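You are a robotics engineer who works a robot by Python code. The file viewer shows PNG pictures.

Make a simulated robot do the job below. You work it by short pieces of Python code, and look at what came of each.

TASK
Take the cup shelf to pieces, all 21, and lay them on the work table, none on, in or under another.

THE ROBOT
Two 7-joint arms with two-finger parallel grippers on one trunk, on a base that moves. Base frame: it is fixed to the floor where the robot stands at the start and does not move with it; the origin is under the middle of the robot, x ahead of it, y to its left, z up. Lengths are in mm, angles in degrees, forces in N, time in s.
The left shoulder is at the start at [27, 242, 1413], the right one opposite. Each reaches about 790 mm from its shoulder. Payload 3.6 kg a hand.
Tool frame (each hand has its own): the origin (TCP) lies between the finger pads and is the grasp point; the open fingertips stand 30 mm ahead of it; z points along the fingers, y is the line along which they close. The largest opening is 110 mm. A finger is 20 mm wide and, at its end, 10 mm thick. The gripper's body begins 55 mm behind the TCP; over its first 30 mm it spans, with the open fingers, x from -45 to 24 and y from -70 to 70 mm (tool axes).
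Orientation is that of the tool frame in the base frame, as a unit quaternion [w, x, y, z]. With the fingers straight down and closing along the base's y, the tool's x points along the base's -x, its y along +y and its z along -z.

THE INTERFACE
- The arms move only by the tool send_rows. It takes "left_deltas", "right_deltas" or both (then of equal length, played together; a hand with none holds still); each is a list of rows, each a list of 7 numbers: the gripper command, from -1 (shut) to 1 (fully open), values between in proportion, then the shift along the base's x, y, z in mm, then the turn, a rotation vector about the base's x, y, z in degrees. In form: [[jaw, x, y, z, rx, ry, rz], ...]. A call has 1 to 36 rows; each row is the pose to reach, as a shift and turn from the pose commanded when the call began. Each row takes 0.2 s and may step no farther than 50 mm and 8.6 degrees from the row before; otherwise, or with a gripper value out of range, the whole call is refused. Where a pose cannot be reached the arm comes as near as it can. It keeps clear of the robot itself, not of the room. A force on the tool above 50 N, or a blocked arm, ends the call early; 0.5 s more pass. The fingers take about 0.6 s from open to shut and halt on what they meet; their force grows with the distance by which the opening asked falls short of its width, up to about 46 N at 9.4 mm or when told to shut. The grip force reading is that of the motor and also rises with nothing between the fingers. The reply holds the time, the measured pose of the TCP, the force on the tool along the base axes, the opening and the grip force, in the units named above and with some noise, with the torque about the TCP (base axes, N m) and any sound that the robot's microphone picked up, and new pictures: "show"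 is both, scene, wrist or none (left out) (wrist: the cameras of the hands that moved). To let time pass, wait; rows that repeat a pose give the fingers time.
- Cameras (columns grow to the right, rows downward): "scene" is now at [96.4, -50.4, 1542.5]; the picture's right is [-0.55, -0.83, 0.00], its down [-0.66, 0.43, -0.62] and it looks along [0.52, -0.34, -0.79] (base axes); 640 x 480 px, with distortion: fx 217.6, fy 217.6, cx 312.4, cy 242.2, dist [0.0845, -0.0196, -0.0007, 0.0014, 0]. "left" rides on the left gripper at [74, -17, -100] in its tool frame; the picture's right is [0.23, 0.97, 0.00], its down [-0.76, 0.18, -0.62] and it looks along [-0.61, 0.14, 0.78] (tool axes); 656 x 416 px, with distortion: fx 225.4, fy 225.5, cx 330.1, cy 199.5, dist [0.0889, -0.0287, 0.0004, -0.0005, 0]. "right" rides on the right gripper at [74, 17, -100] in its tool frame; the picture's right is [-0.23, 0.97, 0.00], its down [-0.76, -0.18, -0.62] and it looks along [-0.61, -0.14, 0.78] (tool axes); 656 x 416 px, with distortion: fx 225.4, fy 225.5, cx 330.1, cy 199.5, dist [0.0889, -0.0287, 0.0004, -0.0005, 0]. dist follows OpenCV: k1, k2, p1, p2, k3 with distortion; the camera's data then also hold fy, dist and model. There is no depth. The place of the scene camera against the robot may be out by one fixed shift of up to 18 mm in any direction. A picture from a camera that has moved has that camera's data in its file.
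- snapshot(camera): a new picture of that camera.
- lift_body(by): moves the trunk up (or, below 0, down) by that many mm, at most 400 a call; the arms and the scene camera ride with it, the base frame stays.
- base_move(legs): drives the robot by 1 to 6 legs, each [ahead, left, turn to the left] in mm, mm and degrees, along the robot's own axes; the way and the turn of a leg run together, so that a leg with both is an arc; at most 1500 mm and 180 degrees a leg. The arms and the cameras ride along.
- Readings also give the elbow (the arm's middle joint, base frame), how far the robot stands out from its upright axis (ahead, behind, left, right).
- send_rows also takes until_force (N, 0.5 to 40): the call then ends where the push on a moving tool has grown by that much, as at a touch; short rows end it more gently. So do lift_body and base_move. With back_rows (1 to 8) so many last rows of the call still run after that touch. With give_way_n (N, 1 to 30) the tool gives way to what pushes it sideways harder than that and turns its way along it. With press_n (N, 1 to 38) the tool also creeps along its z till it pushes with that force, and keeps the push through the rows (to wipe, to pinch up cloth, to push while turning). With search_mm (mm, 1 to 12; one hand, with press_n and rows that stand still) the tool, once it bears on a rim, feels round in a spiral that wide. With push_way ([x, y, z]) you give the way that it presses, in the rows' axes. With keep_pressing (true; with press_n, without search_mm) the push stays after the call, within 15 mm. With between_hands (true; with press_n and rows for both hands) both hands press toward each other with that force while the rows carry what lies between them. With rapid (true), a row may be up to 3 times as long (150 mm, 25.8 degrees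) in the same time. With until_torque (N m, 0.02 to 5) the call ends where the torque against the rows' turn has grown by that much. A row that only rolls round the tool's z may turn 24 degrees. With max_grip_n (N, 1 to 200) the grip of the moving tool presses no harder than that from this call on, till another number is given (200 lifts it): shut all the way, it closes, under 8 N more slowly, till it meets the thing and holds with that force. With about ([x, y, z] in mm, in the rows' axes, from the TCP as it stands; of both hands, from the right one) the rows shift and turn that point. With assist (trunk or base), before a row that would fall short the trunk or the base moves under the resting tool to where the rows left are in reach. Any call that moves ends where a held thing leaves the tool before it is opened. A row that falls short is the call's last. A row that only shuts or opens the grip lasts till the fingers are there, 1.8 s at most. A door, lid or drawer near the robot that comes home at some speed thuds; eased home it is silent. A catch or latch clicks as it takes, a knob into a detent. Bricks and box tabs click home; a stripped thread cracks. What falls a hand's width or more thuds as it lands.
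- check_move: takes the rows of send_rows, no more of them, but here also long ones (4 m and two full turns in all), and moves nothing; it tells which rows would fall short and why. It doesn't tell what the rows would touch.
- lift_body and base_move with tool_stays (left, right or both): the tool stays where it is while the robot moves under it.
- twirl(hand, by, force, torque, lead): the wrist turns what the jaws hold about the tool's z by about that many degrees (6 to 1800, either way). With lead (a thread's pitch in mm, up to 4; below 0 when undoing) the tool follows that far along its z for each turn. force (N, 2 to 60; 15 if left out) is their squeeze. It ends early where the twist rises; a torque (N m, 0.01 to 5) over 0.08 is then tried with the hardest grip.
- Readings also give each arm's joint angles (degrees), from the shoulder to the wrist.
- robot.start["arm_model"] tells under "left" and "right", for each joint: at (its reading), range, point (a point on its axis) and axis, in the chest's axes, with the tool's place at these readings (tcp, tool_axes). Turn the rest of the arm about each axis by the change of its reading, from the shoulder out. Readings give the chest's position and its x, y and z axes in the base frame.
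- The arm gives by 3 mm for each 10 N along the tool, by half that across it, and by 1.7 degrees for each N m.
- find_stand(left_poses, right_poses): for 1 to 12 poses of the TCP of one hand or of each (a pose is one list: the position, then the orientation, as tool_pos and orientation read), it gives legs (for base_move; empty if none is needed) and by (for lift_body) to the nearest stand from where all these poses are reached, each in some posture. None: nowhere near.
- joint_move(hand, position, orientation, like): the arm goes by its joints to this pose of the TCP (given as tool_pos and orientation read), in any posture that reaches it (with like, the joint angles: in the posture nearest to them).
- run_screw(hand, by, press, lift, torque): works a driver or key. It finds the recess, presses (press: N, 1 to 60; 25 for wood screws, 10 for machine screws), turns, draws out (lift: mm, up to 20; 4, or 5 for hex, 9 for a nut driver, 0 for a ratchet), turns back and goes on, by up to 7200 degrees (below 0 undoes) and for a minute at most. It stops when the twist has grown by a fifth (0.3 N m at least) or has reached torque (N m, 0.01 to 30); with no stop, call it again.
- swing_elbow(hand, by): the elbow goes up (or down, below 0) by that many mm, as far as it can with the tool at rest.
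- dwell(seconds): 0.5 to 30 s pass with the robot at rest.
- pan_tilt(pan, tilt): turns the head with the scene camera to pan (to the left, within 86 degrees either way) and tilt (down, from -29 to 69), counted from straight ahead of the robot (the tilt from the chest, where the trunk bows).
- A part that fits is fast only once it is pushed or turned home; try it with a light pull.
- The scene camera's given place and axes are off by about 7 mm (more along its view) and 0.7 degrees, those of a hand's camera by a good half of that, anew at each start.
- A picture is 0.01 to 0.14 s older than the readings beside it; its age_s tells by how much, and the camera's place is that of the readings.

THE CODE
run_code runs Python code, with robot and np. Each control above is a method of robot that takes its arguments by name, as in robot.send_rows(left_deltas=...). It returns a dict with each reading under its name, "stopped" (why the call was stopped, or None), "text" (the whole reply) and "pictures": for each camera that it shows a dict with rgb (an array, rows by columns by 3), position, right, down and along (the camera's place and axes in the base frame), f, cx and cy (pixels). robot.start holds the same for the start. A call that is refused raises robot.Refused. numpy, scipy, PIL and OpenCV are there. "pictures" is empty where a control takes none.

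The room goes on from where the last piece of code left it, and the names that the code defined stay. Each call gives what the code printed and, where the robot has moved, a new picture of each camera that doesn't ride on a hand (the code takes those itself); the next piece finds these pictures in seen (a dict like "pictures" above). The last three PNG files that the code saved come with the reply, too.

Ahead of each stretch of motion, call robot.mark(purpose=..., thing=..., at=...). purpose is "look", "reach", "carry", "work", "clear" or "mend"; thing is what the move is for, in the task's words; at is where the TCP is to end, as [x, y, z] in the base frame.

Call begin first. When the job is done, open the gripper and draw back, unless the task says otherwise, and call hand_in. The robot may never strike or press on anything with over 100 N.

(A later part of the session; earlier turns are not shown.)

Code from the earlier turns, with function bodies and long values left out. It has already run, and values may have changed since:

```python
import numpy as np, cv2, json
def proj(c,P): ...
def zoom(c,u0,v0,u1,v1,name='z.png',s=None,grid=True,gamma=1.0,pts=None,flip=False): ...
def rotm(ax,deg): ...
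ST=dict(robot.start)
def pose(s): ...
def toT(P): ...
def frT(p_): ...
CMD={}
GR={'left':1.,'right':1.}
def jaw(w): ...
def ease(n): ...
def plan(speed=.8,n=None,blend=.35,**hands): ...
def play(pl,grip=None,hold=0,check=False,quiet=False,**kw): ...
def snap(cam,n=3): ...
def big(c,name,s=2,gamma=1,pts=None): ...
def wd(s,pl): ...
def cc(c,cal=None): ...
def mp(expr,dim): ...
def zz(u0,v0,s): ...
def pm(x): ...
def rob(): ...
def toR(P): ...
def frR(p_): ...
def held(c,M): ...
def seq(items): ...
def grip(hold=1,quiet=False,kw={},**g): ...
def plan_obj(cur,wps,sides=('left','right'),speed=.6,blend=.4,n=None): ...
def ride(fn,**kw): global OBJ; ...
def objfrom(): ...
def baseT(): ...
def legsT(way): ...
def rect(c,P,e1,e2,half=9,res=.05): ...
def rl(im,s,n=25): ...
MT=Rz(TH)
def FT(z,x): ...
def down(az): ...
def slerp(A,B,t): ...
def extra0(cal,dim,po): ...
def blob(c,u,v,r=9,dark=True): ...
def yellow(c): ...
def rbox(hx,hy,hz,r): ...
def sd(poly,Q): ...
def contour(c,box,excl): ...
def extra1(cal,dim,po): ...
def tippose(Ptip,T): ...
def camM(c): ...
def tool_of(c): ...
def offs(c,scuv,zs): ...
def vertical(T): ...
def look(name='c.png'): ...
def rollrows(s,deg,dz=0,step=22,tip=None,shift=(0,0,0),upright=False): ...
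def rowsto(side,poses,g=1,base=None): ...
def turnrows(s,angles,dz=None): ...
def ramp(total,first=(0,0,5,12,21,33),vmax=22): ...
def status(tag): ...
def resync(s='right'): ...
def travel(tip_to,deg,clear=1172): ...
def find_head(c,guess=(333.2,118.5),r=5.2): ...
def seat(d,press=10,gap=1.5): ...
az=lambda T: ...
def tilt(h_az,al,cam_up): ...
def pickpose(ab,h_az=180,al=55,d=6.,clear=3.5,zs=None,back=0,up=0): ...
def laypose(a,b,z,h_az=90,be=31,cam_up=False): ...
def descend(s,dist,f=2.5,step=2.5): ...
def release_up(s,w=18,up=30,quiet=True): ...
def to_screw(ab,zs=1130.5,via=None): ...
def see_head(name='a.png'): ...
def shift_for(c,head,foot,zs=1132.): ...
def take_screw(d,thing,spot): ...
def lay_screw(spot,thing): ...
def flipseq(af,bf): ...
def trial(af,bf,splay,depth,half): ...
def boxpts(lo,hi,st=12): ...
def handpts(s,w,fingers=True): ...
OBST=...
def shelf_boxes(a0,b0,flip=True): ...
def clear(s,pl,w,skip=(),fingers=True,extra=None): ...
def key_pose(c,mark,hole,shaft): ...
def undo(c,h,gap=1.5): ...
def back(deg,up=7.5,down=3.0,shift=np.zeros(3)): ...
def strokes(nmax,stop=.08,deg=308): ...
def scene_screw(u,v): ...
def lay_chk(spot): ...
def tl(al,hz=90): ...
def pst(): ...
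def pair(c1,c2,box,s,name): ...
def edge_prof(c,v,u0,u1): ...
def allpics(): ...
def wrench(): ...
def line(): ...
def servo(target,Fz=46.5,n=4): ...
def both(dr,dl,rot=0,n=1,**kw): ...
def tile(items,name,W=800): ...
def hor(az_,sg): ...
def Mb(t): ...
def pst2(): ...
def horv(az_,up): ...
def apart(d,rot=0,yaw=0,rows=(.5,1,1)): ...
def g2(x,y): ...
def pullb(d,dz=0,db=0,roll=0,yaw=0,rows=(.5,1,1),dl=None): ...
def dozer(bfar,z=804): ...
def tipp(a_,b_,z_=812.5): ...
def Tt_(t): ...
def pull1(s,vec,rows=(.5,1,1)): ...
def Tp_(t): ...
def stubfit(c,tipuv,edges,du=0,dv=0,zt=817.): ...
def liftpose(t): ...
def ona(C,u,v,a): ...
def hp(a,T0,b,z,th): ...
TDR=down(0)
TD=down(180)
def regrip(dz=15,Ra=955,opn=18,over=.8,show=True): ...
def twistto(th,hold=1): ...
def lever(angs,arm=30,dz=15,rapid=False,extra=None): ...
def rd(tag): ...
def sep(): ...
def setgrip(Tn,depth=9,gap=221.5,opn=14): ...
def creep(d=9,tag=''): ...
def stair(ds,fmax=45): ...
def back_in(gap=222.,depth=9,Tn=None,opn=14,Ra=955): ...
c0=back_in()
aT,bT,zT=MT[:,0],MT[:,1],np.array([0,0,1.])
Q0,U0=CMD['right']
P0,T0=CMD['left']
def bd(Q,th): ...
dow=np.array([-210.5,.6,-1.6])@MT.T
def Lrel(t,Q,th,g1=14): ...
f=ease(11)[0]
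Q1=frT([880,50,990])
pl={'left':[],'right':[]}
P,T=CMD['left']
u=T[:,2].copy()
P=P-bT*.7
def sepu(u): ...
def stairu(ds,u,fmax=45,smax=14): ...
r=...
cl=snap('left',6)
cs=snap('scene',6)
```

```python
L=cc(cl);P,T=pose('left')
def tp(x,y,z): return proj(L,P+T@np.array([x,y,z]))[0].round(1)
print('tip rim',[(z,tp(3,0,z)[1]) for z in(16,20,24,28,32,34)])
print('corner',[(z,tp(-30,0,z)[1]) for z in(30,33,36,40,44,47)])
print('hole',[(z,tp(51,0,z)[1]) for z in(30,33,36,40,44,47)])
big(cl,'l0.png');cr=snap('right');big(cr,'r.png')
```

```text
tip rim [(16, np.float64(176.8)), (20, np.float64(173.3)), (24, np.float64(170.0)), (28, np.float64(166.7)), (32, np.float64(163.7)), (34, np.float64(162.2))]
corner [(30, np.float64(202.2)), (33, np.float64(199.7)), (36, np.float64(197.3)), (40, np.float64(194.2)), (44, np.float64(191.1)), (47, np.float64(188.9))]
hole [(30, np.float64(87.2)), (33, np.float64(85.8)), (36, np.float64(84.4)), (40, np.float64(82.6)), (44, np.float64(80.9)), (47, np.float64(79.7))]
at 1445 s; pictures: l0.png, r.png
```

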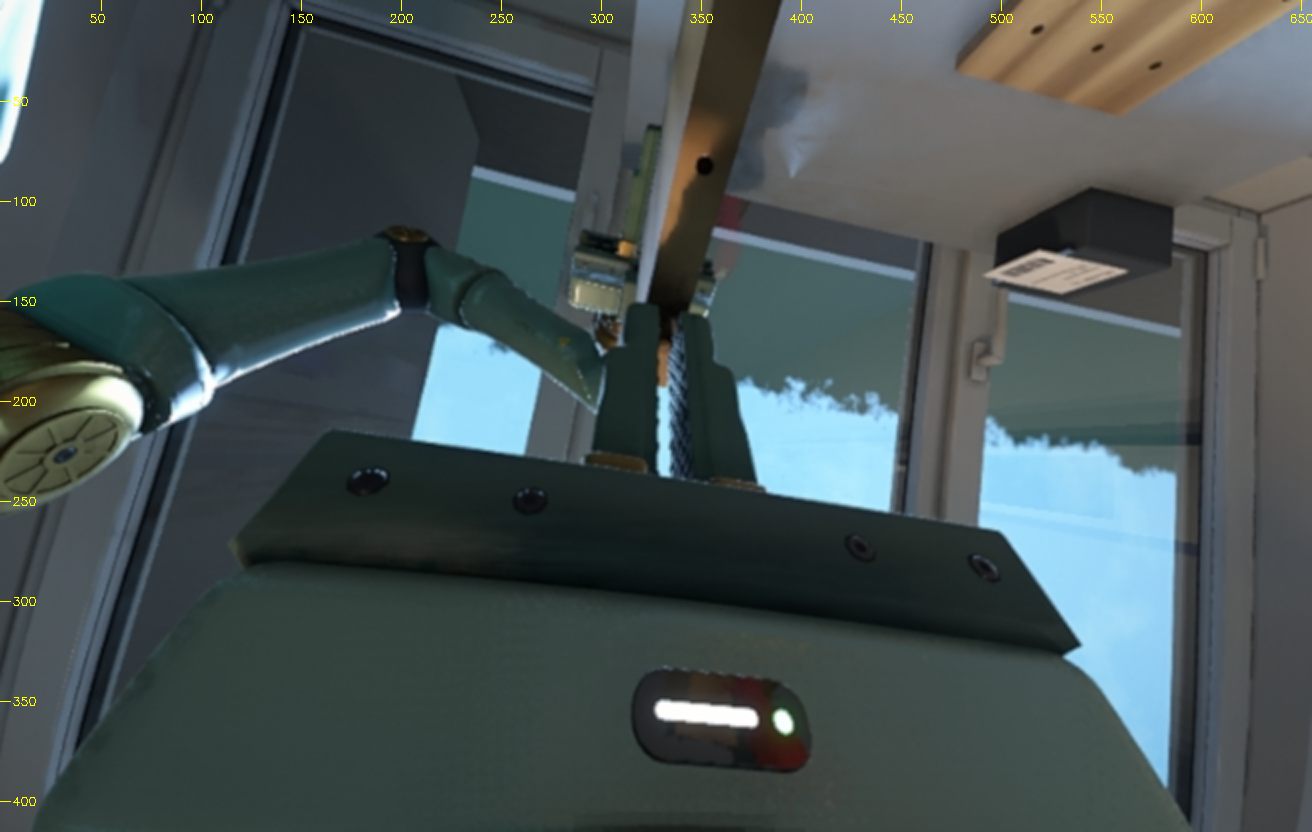

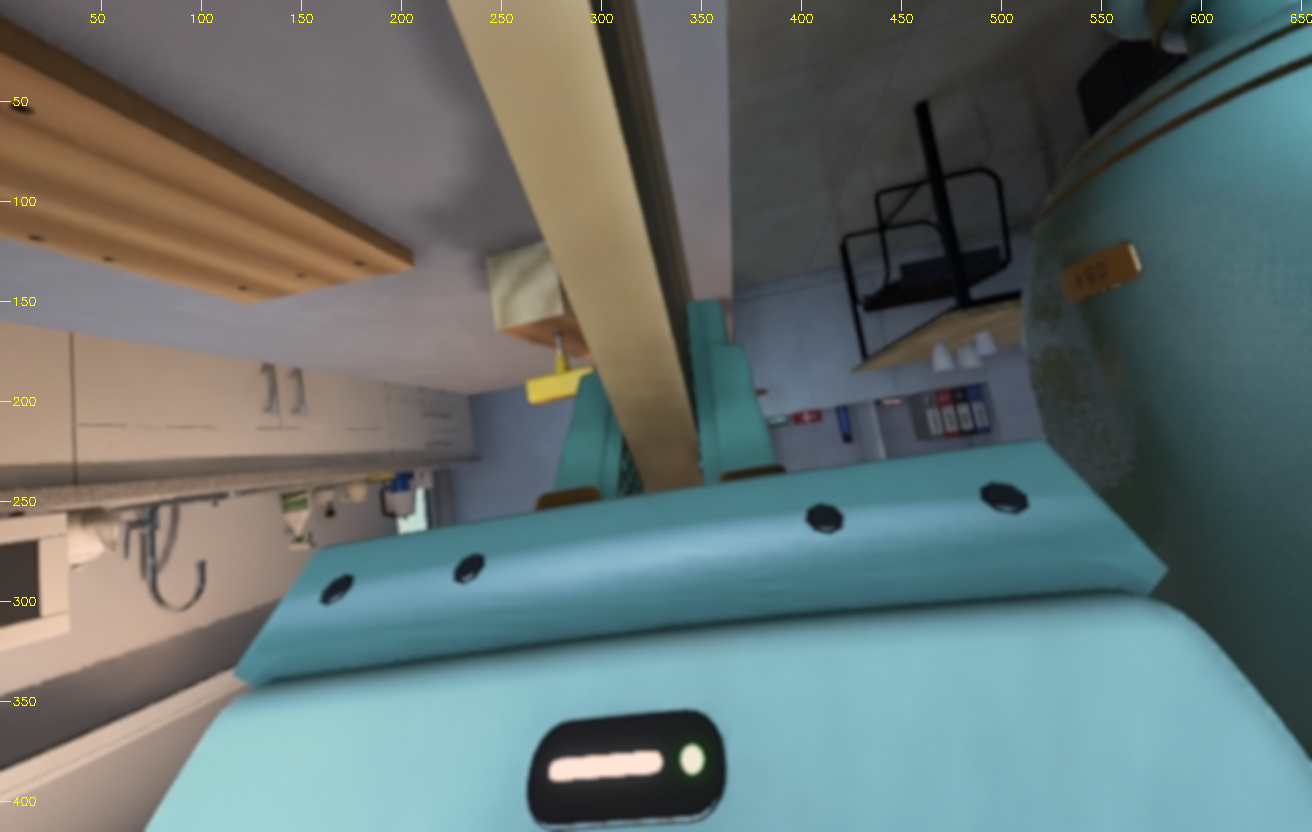

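```python
robot.mark(purpose='look',thing='upper board',at=(CMD['left'][0]+u*25).tolist())
P,T=CMD['left'];Q,U=CMD['right']
r=play({'left':[(P+u*d,T) for d in(3,9,15.5)],'right':[(Q-u*d,U) for d in(3,9,15.5)]},grip={'left':[jaw(10.5)]},quiet=True);print(r['stopped']);pst2()
r=stairu([-5,-9,-11.5,-13.5],u)
```

```text
None
L [ 710.7   50.6 1157.1] cmd [ 710.9   49.9 1156.8] dR [-0.1 -0.4  0.4] F [-0.6 -0.3  0.5] M [-0.01 -0.01  0.01] w 10.2
R [881.9  51.  991.1] cmd [880.  50. 990.] dR [ 0.1 -0.  -0. ] F [ 1.5  0.6 -6.6] M [-0.04 -0.36 -0.02] w 16.1
-5 1446.5 slip -0.1 F -17.0 FL [-12.4   0.5  11.6] FR [ 12.6  -0.6 -17. ] w 10.2 None
-9 1446.9 slip 2.5 F -28.2 FL [-21.   -0.7  18.9] FR [ 19.7   0.  -23.6] w 10.2 None
-11.5 1447.6 slip 0.2 F -34.5 FL [-26.5  -0.8  22.3] FR [ 26.3   1.2 -27.6] w 10.2 None
-13.5 1448.2 slip -0.4 F -40.2 FL [-30.5  -1.5  26.3] FR [ 30.9   1.1 -31.1] w 10.2 None
at 1448 s; pictures: scene
```

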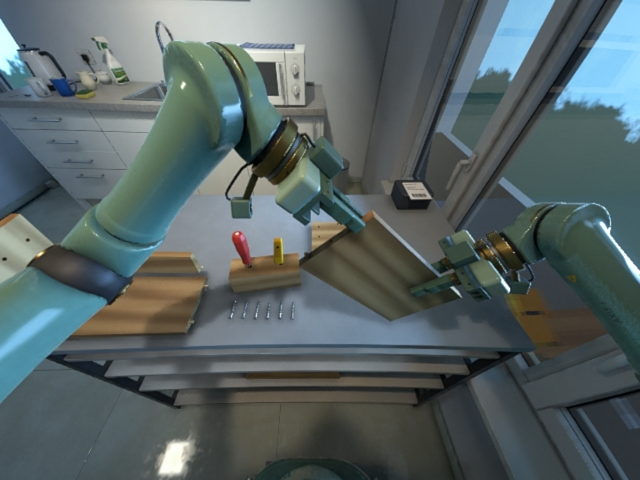

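```python
P,T=CMD['left'];Q,U=CMD['right']
r=play({'left':[(P-u*d,T) for d in(7,13.5)],'right':[(Q+u*d,U) for d in(7,13.5)]},quiet=True);pst2()
robot.mark(purpose='look',thing='dowel',at=CMD['left'][0].tolist())
P,T=CMD['left']
for gN,d in[(10,9),(22,15)]:
    r=grip(left=-1,quiet=True,kw={'max_grip_n':gN},hold=2);w0=ST['left_gripper_width'];g0=ST['left_grasp_force'];s0=sepu(u)
    r=play({'left':[(P-u*d,T)]*2},quiet=True)
    print(gN,'w',w0,'g',g0,ST['left_grasp_force'],'F',round(np.array(ST['left_force'])@u,1),'slip %.1f'%(sepu(u)-s0),'w',ST['left_gripper_width'],'Rg',ST['right_grasp_force'],r['stopped'])
    r=play({'left':[(P-u*d*.6,T),(P-u*d*.2,T),(P,T)]},grip={'left':[jaw(12)]},quiet=True)
r=grip(left=jaw(12),quiet=True,kw={'max_grip_n':200});pst2()
```

```text
L [ 711.3   51.3 1157.1] cmd [ 710.9   49.9 1156.8] dR [-0.2 -0.5  0.2] F [-1.6 -1.3  0.9] M [-0.03 -0.02 -0.04] w 10.4
R [880.5  49.4 991.3] cmd [880.  50. 990.] dR [-0.1  0.1 -0.2] F [ 1.5  1.  -6.5] M [-0.1  -0.41 -0.12] w 16.1
10 w 7.0 g 11.2 11.3 F 8.6 slip 3.0 w 7.1 Rg 46.0 None
22 w 6.1 g 38.8 38.3 F 21.4 slip 0.1 w 6.0 Rg 46.0 None
L [ 711.5   51.4 1157.8] cmd [ 710.9   49.9 1156.8] dR [ 0.  -0.4 -0.2] F [-0.8  0.1  0.4] M [-0.03 -0.02 -0.02] w 12.4
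R [881.3  49.8 989.5] cmd [880.  50. 990.] dR [ 0.1 -0.  -0. ] F [ 0.4 -0.6 -5.6] M [-0.04 -0.42 -0.01] w 16.1
at 1454 s; pictures: scene
```

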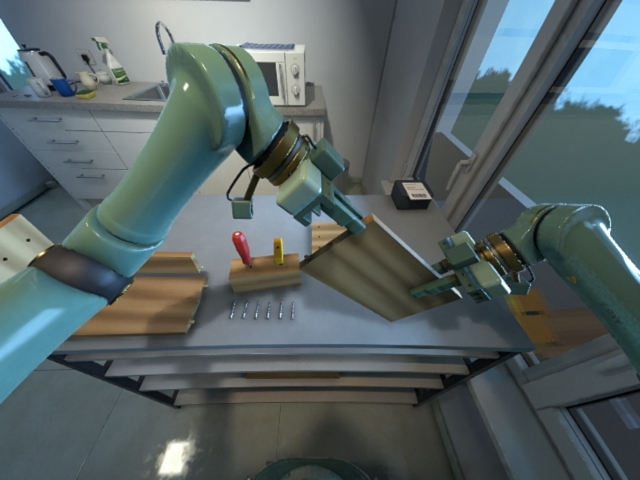

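```python
from scipy.spatial import cKDTree
def brdpts(Q,U,ul=210.5,dep=29.):
    B=boxpts([-ul,-8,-dep],[298-ul,8,159-dep],12)
    D=np.array([[x,0,z] for x in(-ul-10,-ul-5,298-ul+5,298-ul+10) for z in(1.,103.)])
    return np.concatenate([B,D])@U.T+Q
def pairclear(pl,w,holder='right',**kw):
    o='left' if holder=='right' else 'right';H=handpts(o,w);out=[]
    for (Q,U),(P,T) in zip(pl[holder],pl[o]):
        B=brdpts(Q,U,**kw);out.append((round(float(cKDTree(B).query(H@T.T+P)[0].min())),round(float(B[:,2].min()-801))))
    return out
pit=-3.5;th=25
Uh=rotm(bT,pit)@rotm(aT,90)@TDR;Tl=rotm(bT,pit)@rotm(aT,90-th)@TD
Dn=frT([715,46,823]);Qh=Dn-Uh@np.array([-211.,0,1.6])
ax=Uh[:,0].copy()
Pl=Dn-ax*(10+9)-24*Tl[:,2]
P,T=CMD['left'];Q,U=CMD['right']
wl=[(P-u*35,T),(frT([650,35,1110]),slerp(T,Tl,.3)),(frT([655,15,950]),slerp(T,Tl,.8)),(Pl-ax*22+[0,0,12],Tl),(Pl,Tl)]
wr=[(Q+(Qh-Q)*.03,U),(frT([905,45,975]),slerp(U,Uh,.35)),(frT([922,42,900]),slerp(U,Uh,.8)),(Qh+[0,0,8],Uh),(Qh,Uh)]
pl=plan(left=wl,right=wr,speed=.8)
print(len(pl['left']),toT(Qh).round(),toT(Pl).round(),pairclear(pl,16));print(wd('left',pl['left']),wd('right',pl['right']))
print(play(pl,check=True));print(clear('left',pl['left'],16,skip=('B1',)),clear('right',pl['right'],16,skip=('B1',)))
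```

```text
19 [926.  44. 836.] [695.  24. 832.] [(6, 31), (12, 29), (30, 27), (29, 26), (28, 27), (33, 29), (37, 31), (35, 32), (33, 33), (32, 33), (32, 35), (34, 38), (34, 42), (32, 44), (28, 44), (24, 37), (16, 27), (7, 19), (8, 14)]
[395. 394. 388. 368. 347. 325. 307. 292. 283. 279. 281. 289. 305. 331. 365. 398. 422. 433. 437.] [385. 378. 365. 347. 329. 311. 296. 284. 277. 274. 277. 285. 298. 317. 344. 372. 394. 408. 413.]
every row is in reach
{'table': (1, 18)} {'table': (10, 18)}
at 1454 s; pictures: scene
```

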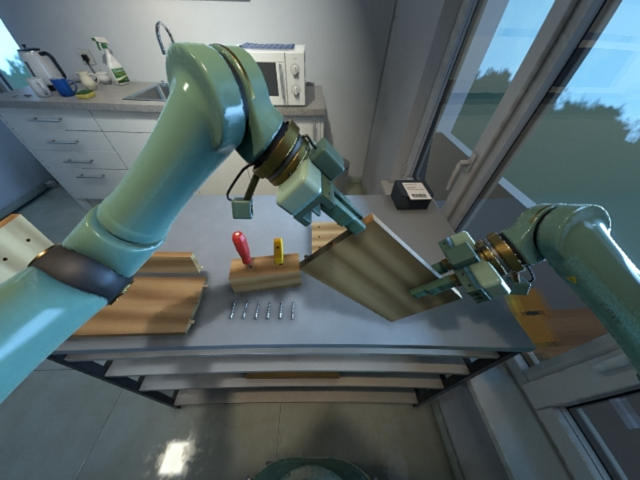

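```python
Dn=frT([715,46,829]);Qh=Dn-Uh@np.array([-211.,0,1.6]);Pl=Dn-ax*(10+9)-24*Tl[:,2]
wl=[(P-u*35,T),(frT([650,65,1110]),slerp(T,Tl,.3)),(frT([655,50,950]),slerp(T,Tl,.8)),(Pl-ax*22+[0,0,12],Tl),(Pl,Tl)]
wr=[(Q+(Qh-Q)*.03,U),(frT([905,80,975]),slerp(U,Uh,.35)),(frT([922,62,905]),slerp(U,Uh,.8)),(Qh+[0,0,8],Uh),(Qh,Uh)]
pl=plan(left=wl,right=wr,speed=.8)
print(pairclear(pl,16));print(wd('left',pl['left']).min(),wd('right',pl['right']).min())
t=play(pl,check=True);print(t,clear('left',pl['left'],16,skip=('B1',)),clear('right',pl['right'],16,skip=('B1',)))
if 'short' not in t:
    robot.mark(purpose='reach',thing='dowel',at=(Pl+ax*9).tolist())
    r=play(pl,grip={'left':[jaw(16)]});pst2();print(ST['stands out'])
    cl=snap('left',6);big(cl,'l0.png');zoom(cl,290,140,380,230,'l.png',s=10,gamma=.6)
```

```text
[(6, 31), (13, 29), (30, 27), (29, 26), (28, 27), (32, 29), (37, 32), (35, 33), (33, 34), (31, 35), (30, 38), (32, 41), (34, 46), (33, 49), (28, 49), (24, 43), (16, 33), (7, 25), (8, 20)]
305.0 295.0
every row is in reach {'table': (7, 18)} {'table': (10, 16)}
t=1458.2 stopped=None
L p=[1034.3, -882.9, 839.0] F=[0.2, 1.1, 0.0] M=[-0.02, -0.01, -0.02] w=16.6 g=0.0 q=[41, 8, -96, 100, 5, -114, 45]
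R p=[1260.0, -922.3, 842.2] F=[0.0, 0.0, -5.9] M=[-0.34, -0.26, 0.0] w=16.1 g=45.7 q=[-20, 5, 0, 107, 9, 12, -104]
left joints allow a turn about the tool's z of: [280.0, -170.0]
right joints allow a turn about the tool's z of: [340.0, -110.0]
stops so far: 4, the hardest at 78 N
L [695.7  24.7 839. ] cmd [695.4  24.2 838. ] dR [-0.1 -0.   0.1] F [-0.1  1.1  0. ] M [-0.02 -0.01 -0.02] w 16.6
R [923.8  46.7 842.2] cmd [925.6  44.4 841.9] dR [-0.5  0.2  0.1] F [ 0.   0.  -5.9] M [-0.26 -0.34  0.  ] w 16.1
[445.0, 319.0, 312.0, 365.0]
at 1458 s; pictures: scene, l0.png, l.png
```

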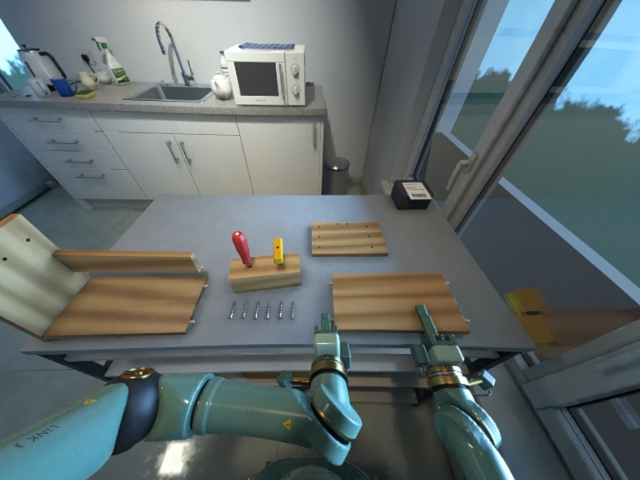

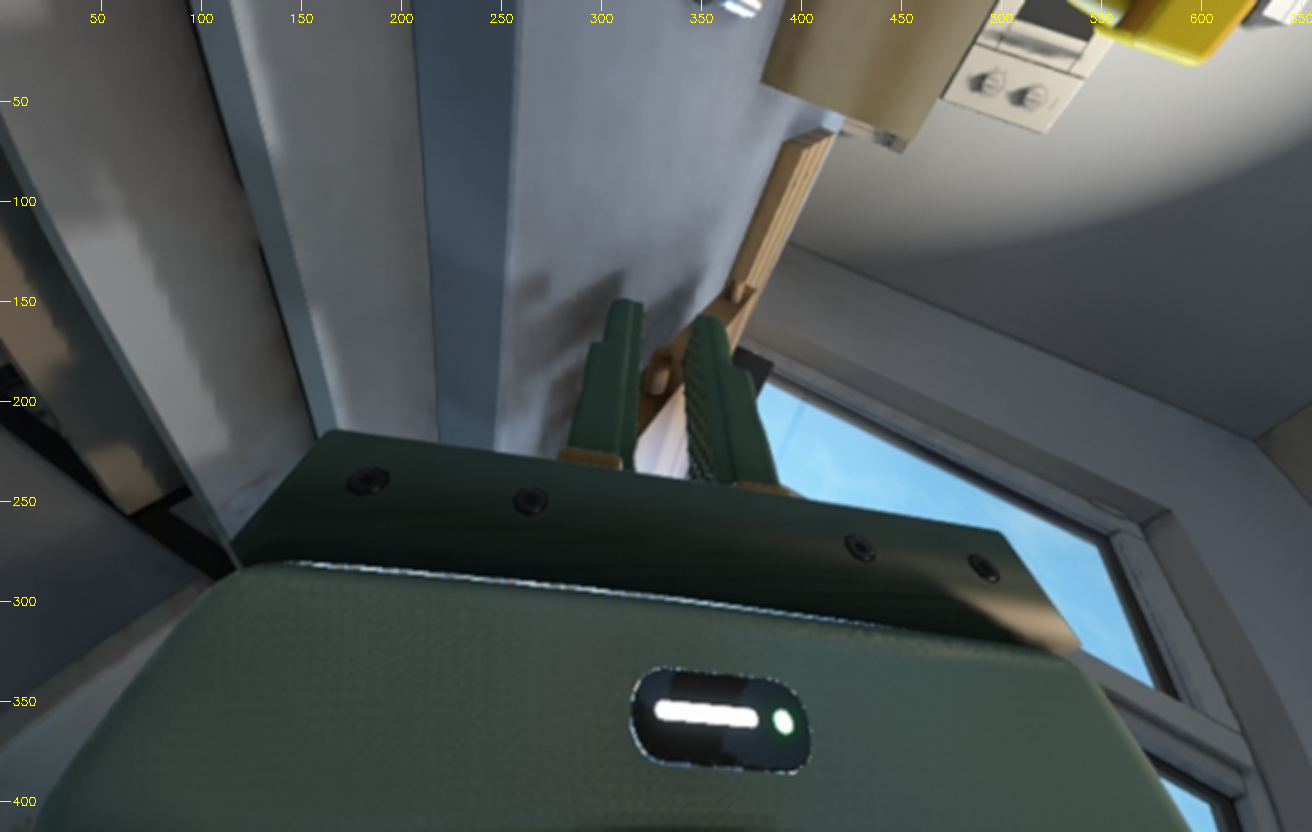

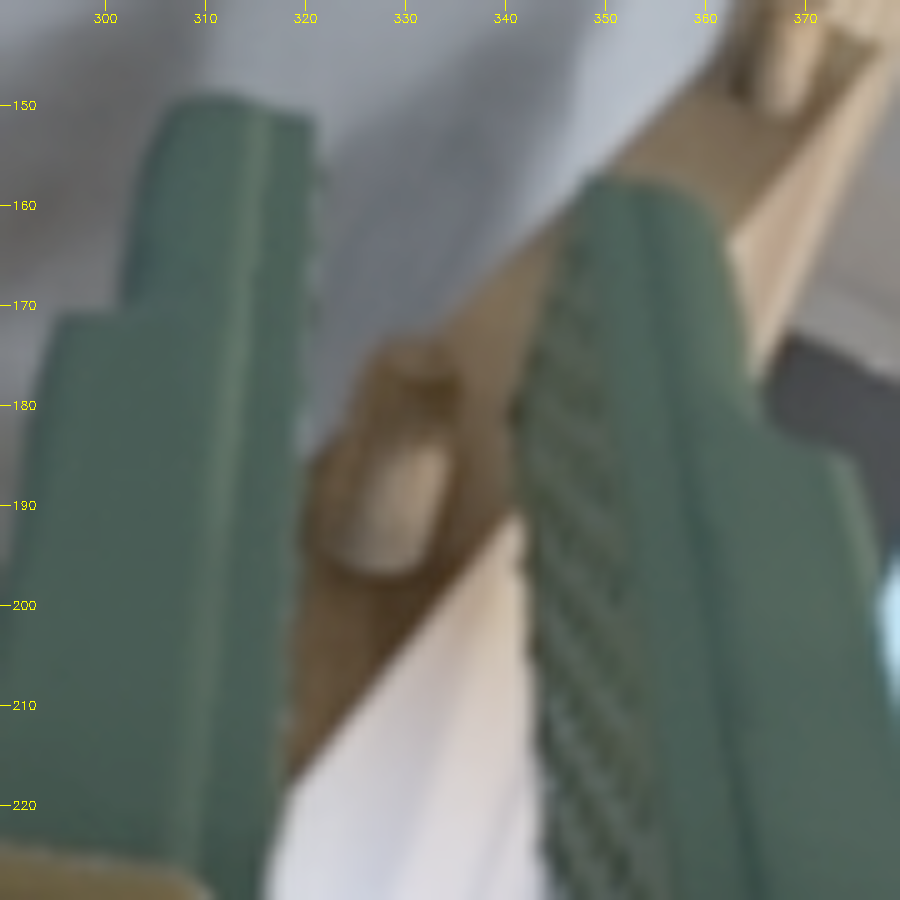

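```python
P,T=CMD['left']
r=play({'left':[(P+ax*d+T[:,2]*1.5*min(1,d/4),T) for d in(4,7,9.5)]},grip={'left':[jaw(14)]},quiet=True,until_force=2.5);print(r['stopped']);pst2()
P,T=CMD['left']
r=play({'left':[(P-ax*.8,T)]*2},grip={'left':[jaw(12),-1]},quiet=True);pst2()
P,T=CMD['left'];Q,U=CMD['right']
ds=[4,8,11,13.5,16]
r=play({'left':[(P-zT*d,T) for d in ds],'right':[(Q-zT*d,U) for d in ds]},quiet=True,until_force=4);print(r['stopped']);pst2()
cl=snap('left',6);zoom(cl,290,140,380,230,'l.png',s=10,gamma=.6)
```

```text
None
L [705.9  25.9 838.1] cmd [704.9  25.6 837.9] dR [-0.1 -0.  -0.1] F [-0.3 -0.5 -0.3] M [-0.02  0.03 -0.01] w 14.5
R [923.9  46.7 842.4] cmd [925.6  44.4 841.9] dR [-0.5  0.2  0.1] F [ 0.7 -0.  -5.6] M [-0.29 -0.32 -0.02] w 16.1
L [705.1  26.  838.6] cmd [704.1  25.6 837.9] dR [ 0.  -0.2 -0. ] F [-0.9 -2.7  1.6] M [ 0.09 -0.03 -0.28] w 6.2
R [923.7  46.9 842.2] cmd [925.6  44.4 841.9] dR [-0.6 -0.2  0.1] F [ 0.1  2.9 -7.4] M [-0.35 -0.65 -0.24] w 16.1
stopped in row 5 (left hand): the force on the tool changed by as much as was asked; the commanded pose now lies on the row's line, as far along as the tool got
L [704.3  25.9 825.8] cmd [704.3  25.9 825.8] dR [0. 0. 0.] F [2.6 0.2 1.5] M [ 0.03  0.03 -0.04] w 6.2
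R [924.8  45.8 828. ] cmd [924.8  45.8 828. ] dR [0. 0. 0.] F [-3.5  0.4 -5.4] M [-0.3  -0.46 -0.09] w 16.1
at 1462 s; pictures: scene, l.png
```

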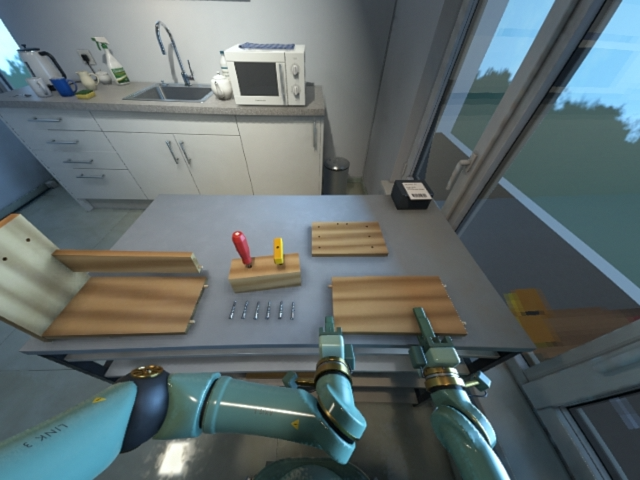

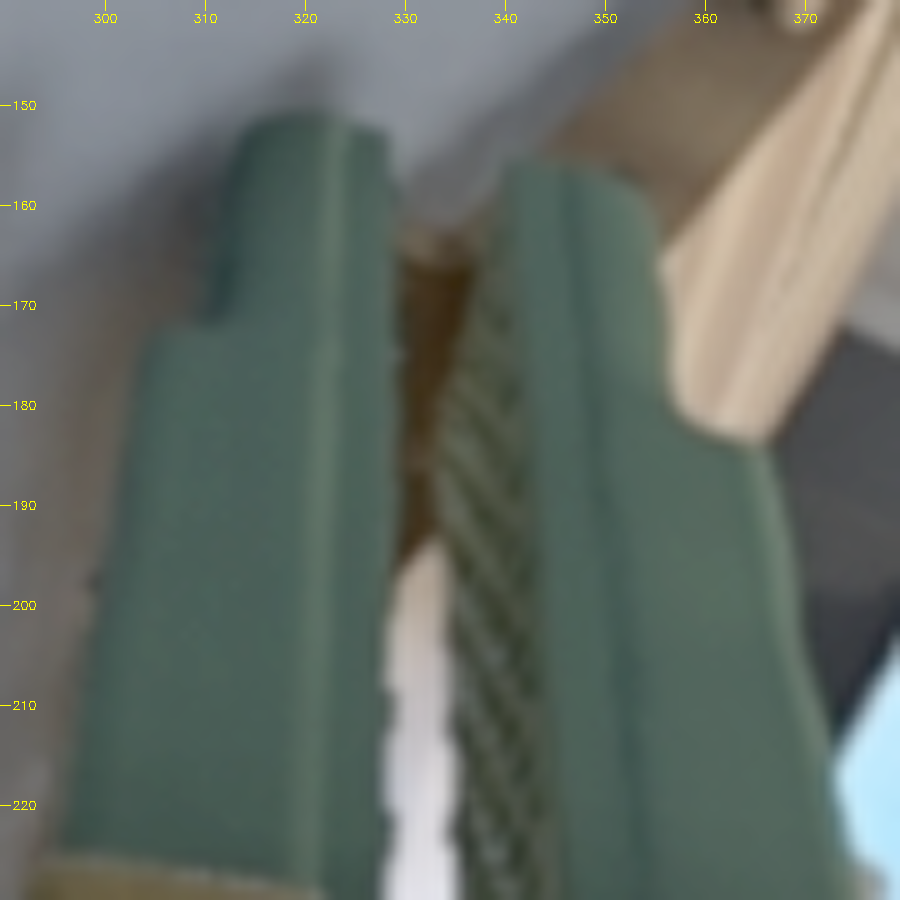

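```python
zoom(c0,300,110,365,225,'z.png',s=10,gamma=.55)
from scipy.optimize import least_squares
C=cc(c0);P,T=c0['tool']
def res(x):
    xf,zd=x
    A=proj(C,np.array([P+T@np.array([xf,0,zd-29.5]),P+T@np.array([xf,0,zd+51])]))
    return [A[0,1]-1.1-213.3,A[1,1]-1.1-153.7]
s=least_squares(res,[-10,21]);xf,zd=s.x;print(s.x)
for l in(8,10,12,14):
    print(l,'near tip rim',proj(C,P+T@np.array([xf+l,0,zd+2.8]))[0].round(1)-[0,1.1],'far tip rim',proj(C,P+T@np.array([xf+l,0,zd+102+2.8]))[0].round(1)-[0,1.1])
print('near base',proj(C,P+T@np.array([xf,0,zd-4]))[0].round(1)-[0,1.1],'far base',proj(C,P+T@np.array([xf,0,zd+98]))[0].round(1)-[0,1.1])
```

```text
[-18.51  31.72]
8 near tip rim [329.1 175.5] far tip rim [329.8 123.1]
10 near tip rim [329.7 173.3] far tip rim [330.2 121.3]
12 near tip rim [330.3 171. ] far tip rim [330.6 119.4]
14 near tip rim [330.9 168.6] far tip rim [331.1 117.5]
near base [326.7 189.6] far base [328.2 132.7]
at 1462 s; pictures: z.png
```

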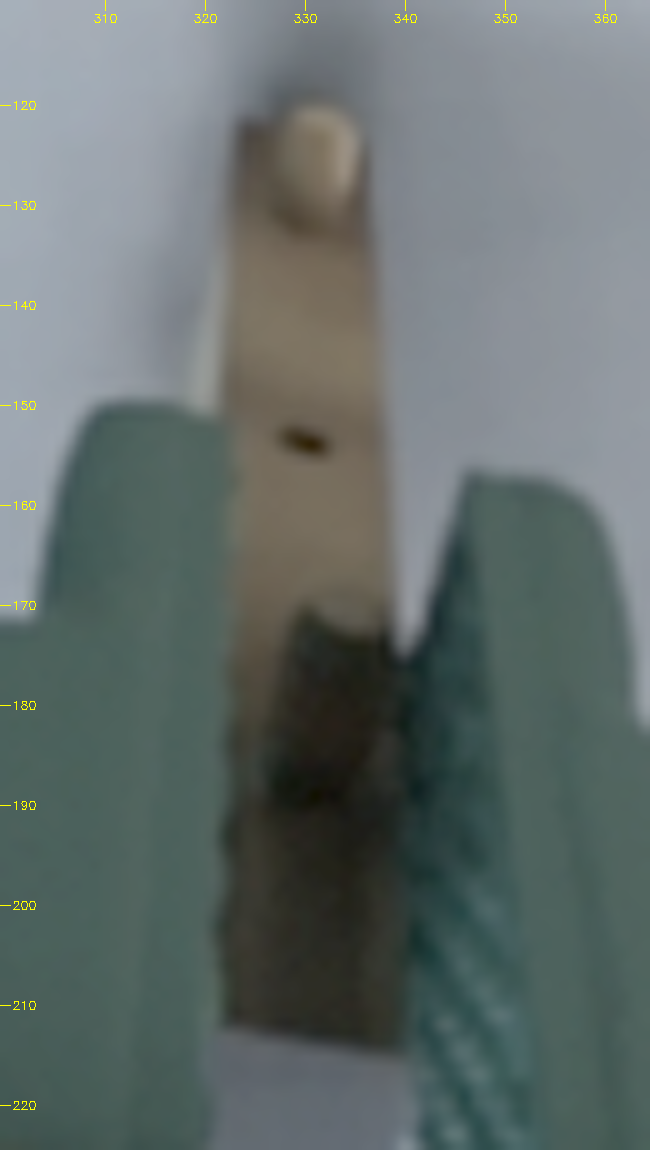

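```python
P,T=CMD['left'];Q,U=CMD['right'];zl=T[:,2]
Q1=Q-zl*4-ax*1.0
r=play({'left':[(P+zT*1,T),(P+zT*1,T),(P+zT*1,T),(P,T)],'right':[(Q+zT*1,U),(Q1+zT*1,U),(Q1+zT*1,U),(Q1,U)]},grip={'left':[jaw(9.5),jaw(9.5),jaw(9.5),-1]},quiet=True,hold=1);print(r['stopped']);pst2()
cl=snap('left',6);zoom(cl,290,140,380,230,'l0.png',s=10,gamma=.6)
robot.mark(purpose='work',thing='dowel',at=CMD['left'][0].tolist())
P,T=CMD['left']
r=play({'left':[(P-zT*d,T) for d in(3,6,8)]},quiet=True);print(r['stopped']);pst2()
```

```text
None
L [704.3  26.5 825.3] cmd [704.3  25.9 825.8] dR [ 0.3  0.3 -0.6] F [ 0.  -1.6  1.5] M [ 0.01  0.11 -0.18] w 6.2
R [923.4  41.1 829.5] cmd [923.7  42.2 829.6] dR [ 0.4 -0.2 -0.4] F [ 0.9  0.6 -4.7] M [-0.25 -0.25  0.06] w 16.1
None
L [705.1  25.2 825.1] cmd [704.3  25.9 817.8] dR [ 1.3 -0.1 -0.2] F [-3.3 -3.3 24.5] M [0.35 0.25 0.  ] w 6.1
R [923.9  40.7 829.9] cmd [923.7  42.2 829.6] dR [ 0.6 -0.4 -0.3] F [ 1.1 -0.3 -4.2] M [-0.17 -0.19  0.17] w 16.1
at 1464 s; pictures: scene, l0.png
```

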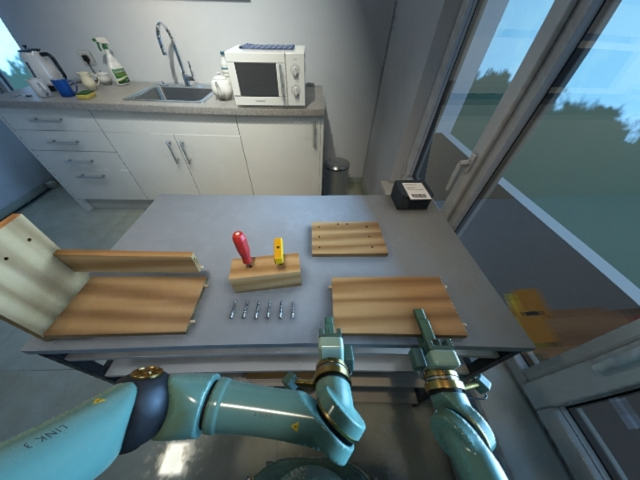

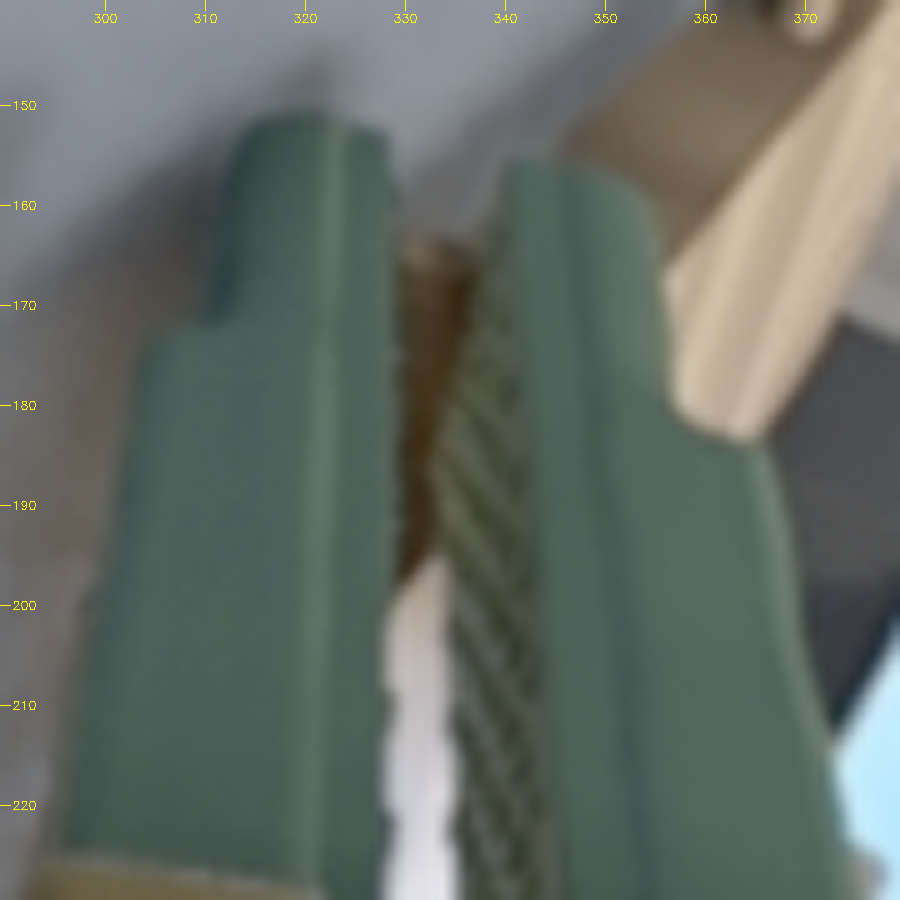

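```python
P,T=CMD['left'];Q,U=CMD['right'];P=P-zT*2.2;s0=sepu(ax)
for d in(7,10,12,14):
    r=play({'left':[(P-ax*d*.7,T)],'right':[(Q+ax*d,U)]},quiet=True)
    FL=np.array(ST['left_force']);FR=np.array(ST['right_force'])
    print(d,ST['clock'],'slip %.1f'%(sepu(ax)-s0),'FL',(FL@MT).round(1),'FR',(FR@MT).round(1),'w',ST['left_gripper_width'],toT(pose('left')[0]).round(1),r['stopped'])
    if r['stopped'] or np.linalg.norm(FL)>44 or np.linalg.norm(FR)>42 or sepu(ax)-s0>7: break
cl=snap('left',6);zoom(cl,290,140,380,230,'l.png',s=10,gamma=.6)
cs=snap('scene',6);zoom(cs,305,295,365,350,'s.png',s=14,gamma=.7)
```

```text
7 1464.3 slip 0.6 FL [ 9.5 -0.5 27.2] FR [-15.5   3.5  -5.4] w 6.1 [704.9  25.  825. ] None
10 1464.7 slip 0.8 FL [18.6  2.3 24.1] FR [-27.4   2.8  -6.7] w 6.1 [704.8  25.  825. ] None
12 1465.2 slip 4.4 FL [20.9  1.9 23.3] FR [-26.6   2.3  -6.6] w 6.1 [703.6  25.5 824.2] None
14 1465.7 slip 9.3 FL [20.8  0.8 22.9] FR [-20.9   1.3  -5.5] w 6.1 [703.4  25.5 824.2] None
at 1466 s; pictures: scene, l.png, s.png
```

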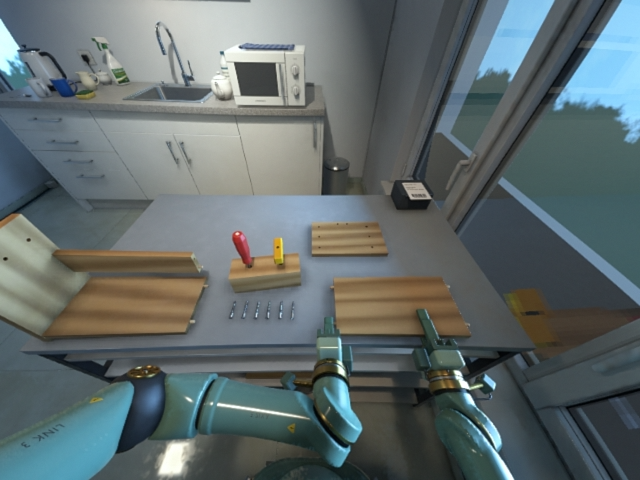

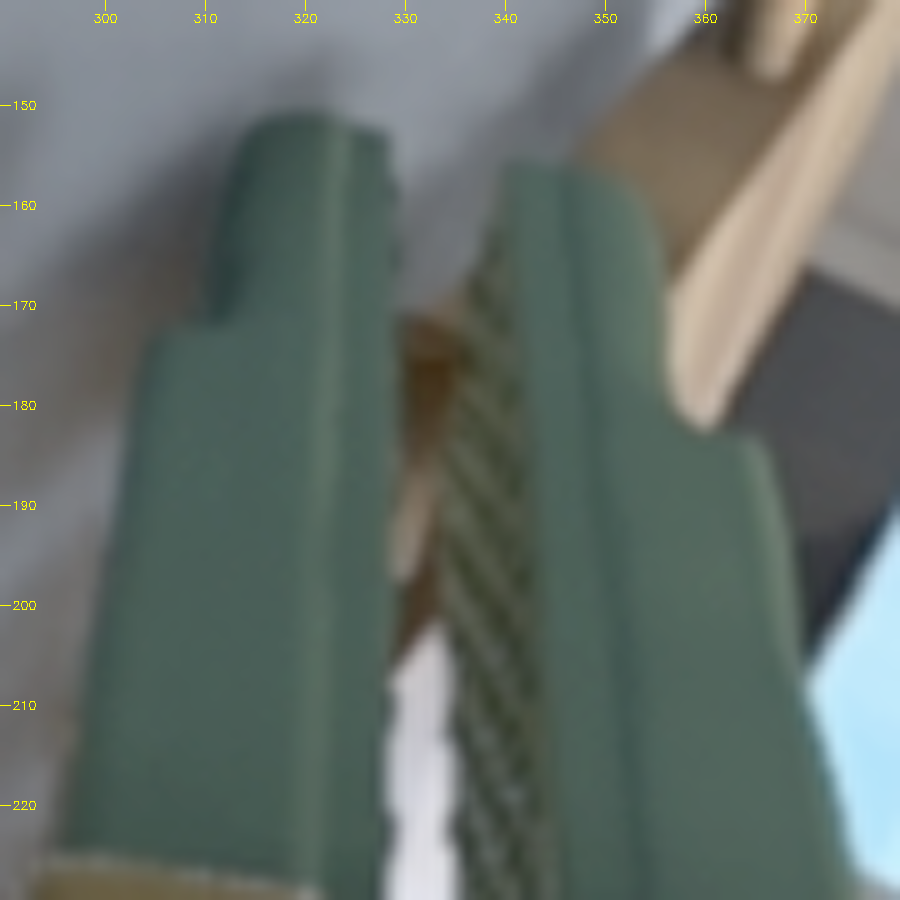

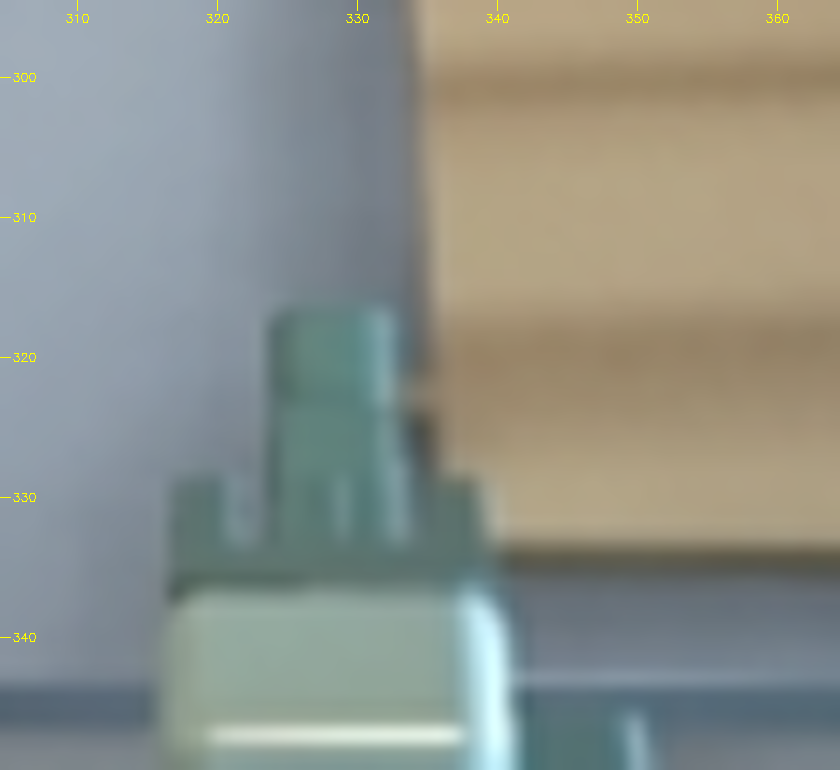

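```python
P,T=CMD['left'];Q,U=CMD['right']
Pm,_=pose('left');Qm,_=pose('right')
# unload, lift 12, open, come back to the face
P1=frT([703.5,27.5,838]);Q1=frT([923.7,42.2,842])
r=play({'left':[(P+(Pm-P)*.6,T),(Pm+zT*3,T),(P1,T),(P1,T),(P1,T)],'right':[(Q+(Qm-Q)*.6,U),(Qm+zT*3,U),(Qm+zT*12,U),(Q1,U),(Q1,U)]},grip={'left':[-1,-1,jaw(15)]},quiet=True);print(r['stopped']);pst2()
cl=snap('left',6);cA=cl;zoom(cl,290,140,380,230,'l0.png',s=10,gamma=.6)
```

```text
None
L [704.1  28.1 836.9] cmd [703.5  27.5 838. ] dR [ 0.2  0.1 -0.3] F [ 0.3  0.2 -0.2] M [0.01 0.   0.  ] w 15.3
R [923.6  41.4 843.5] cmd [923.7  42.2 842. ] dR [ 0.4 -0.4 -0.1] F [-0.5 -0.5 -5.1] M [-0.31 -0.29 -0.01] w 16.1
at 1467 s; pictures: scene, l0.png
```

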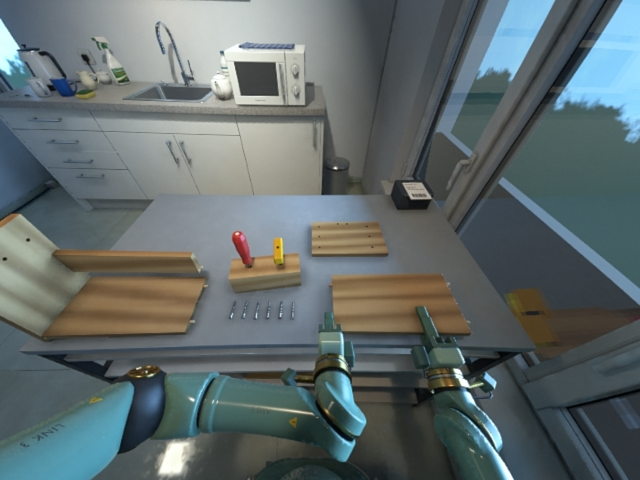

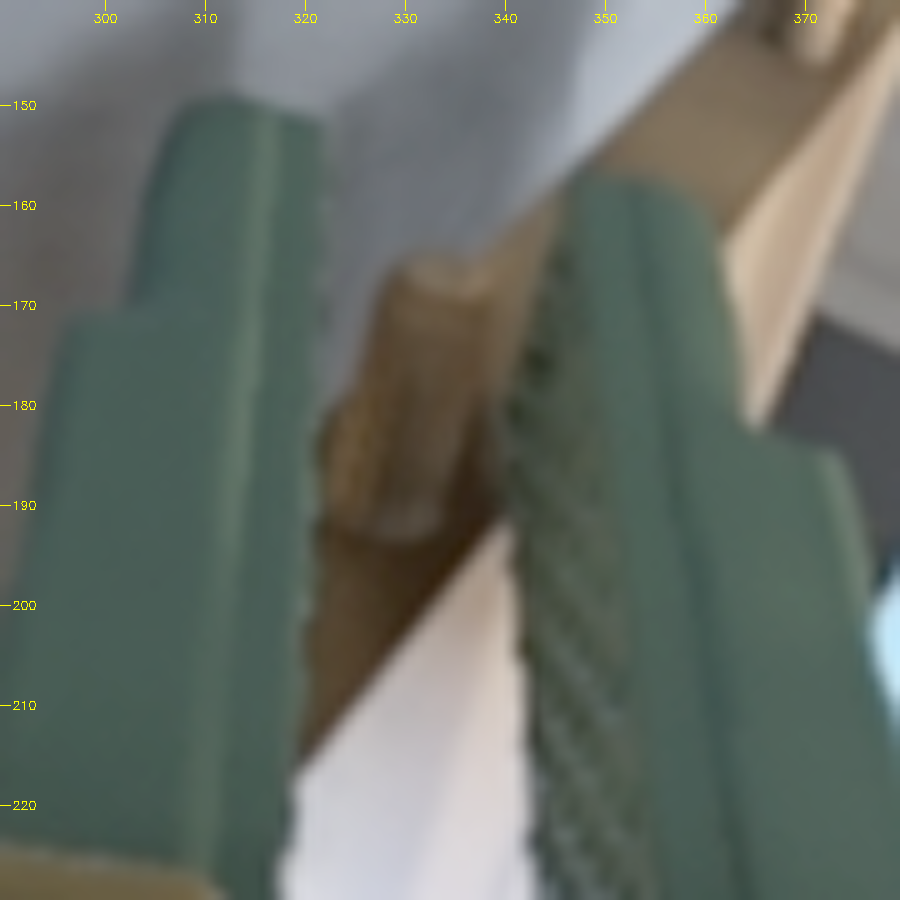

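```python
import inspect
pst2()
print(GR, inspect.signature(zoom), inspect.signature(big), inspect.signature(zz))
cB=snap('left',4)
from PIL import Image
Image.fromarray(cB['rgb'][110:260,230:430]).resize((1000,750),Image.BICUBIC).save('a.png')
Image.fromarray(cB['rgb']).resize((1312,832),Image.BICUBIC).save('b.png')
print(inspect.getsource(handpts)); print(OBST)
```

```text
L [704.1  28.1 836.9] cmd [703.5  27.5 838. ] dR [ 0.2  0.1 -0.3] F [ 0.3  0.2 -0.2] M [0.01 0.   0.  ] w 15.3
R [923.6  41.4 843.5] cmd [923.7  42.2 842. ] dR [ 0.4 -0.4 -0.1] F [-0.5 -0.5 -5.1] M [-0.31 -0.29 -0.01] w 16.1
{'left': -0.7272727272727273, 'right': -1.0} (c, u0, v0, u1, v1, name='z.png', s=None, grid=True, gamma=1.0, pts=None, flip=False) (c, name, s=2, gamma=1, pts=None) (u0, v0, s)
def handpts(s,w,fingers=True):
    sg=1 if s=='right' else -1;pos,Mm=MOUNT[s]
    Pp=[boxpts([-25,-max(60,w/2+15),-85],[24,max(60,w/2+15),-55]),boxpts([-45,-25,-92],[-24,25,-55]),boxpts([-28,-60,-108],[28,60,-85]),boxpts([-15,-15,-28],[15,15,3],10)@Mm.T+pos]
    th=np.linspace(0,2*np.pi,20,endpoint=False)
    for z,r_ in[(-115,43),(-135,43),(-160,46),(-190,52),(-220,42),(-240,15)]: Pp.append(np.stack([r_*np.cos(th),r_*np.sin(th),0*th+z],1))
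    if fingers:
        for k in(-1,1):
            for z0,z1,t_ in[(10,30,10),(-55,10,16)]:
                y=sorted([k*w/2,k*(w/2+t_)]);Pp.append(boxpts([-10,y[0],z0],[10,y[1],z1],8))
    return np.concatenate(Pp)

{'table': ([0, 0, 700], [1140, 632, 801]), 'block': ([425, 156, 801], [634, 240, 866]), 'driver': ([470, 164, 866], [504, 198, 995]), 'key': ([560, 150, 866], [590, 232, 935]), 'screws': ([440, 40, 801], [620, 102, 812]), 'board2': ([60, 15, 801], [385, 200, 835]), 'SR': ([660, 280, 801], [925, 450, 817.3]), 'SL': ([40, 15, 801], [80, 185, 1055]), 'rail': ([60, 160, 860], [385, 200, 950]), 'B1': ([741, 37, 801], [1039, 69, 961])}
at 1467 s; pictures: a.png, b.png
```

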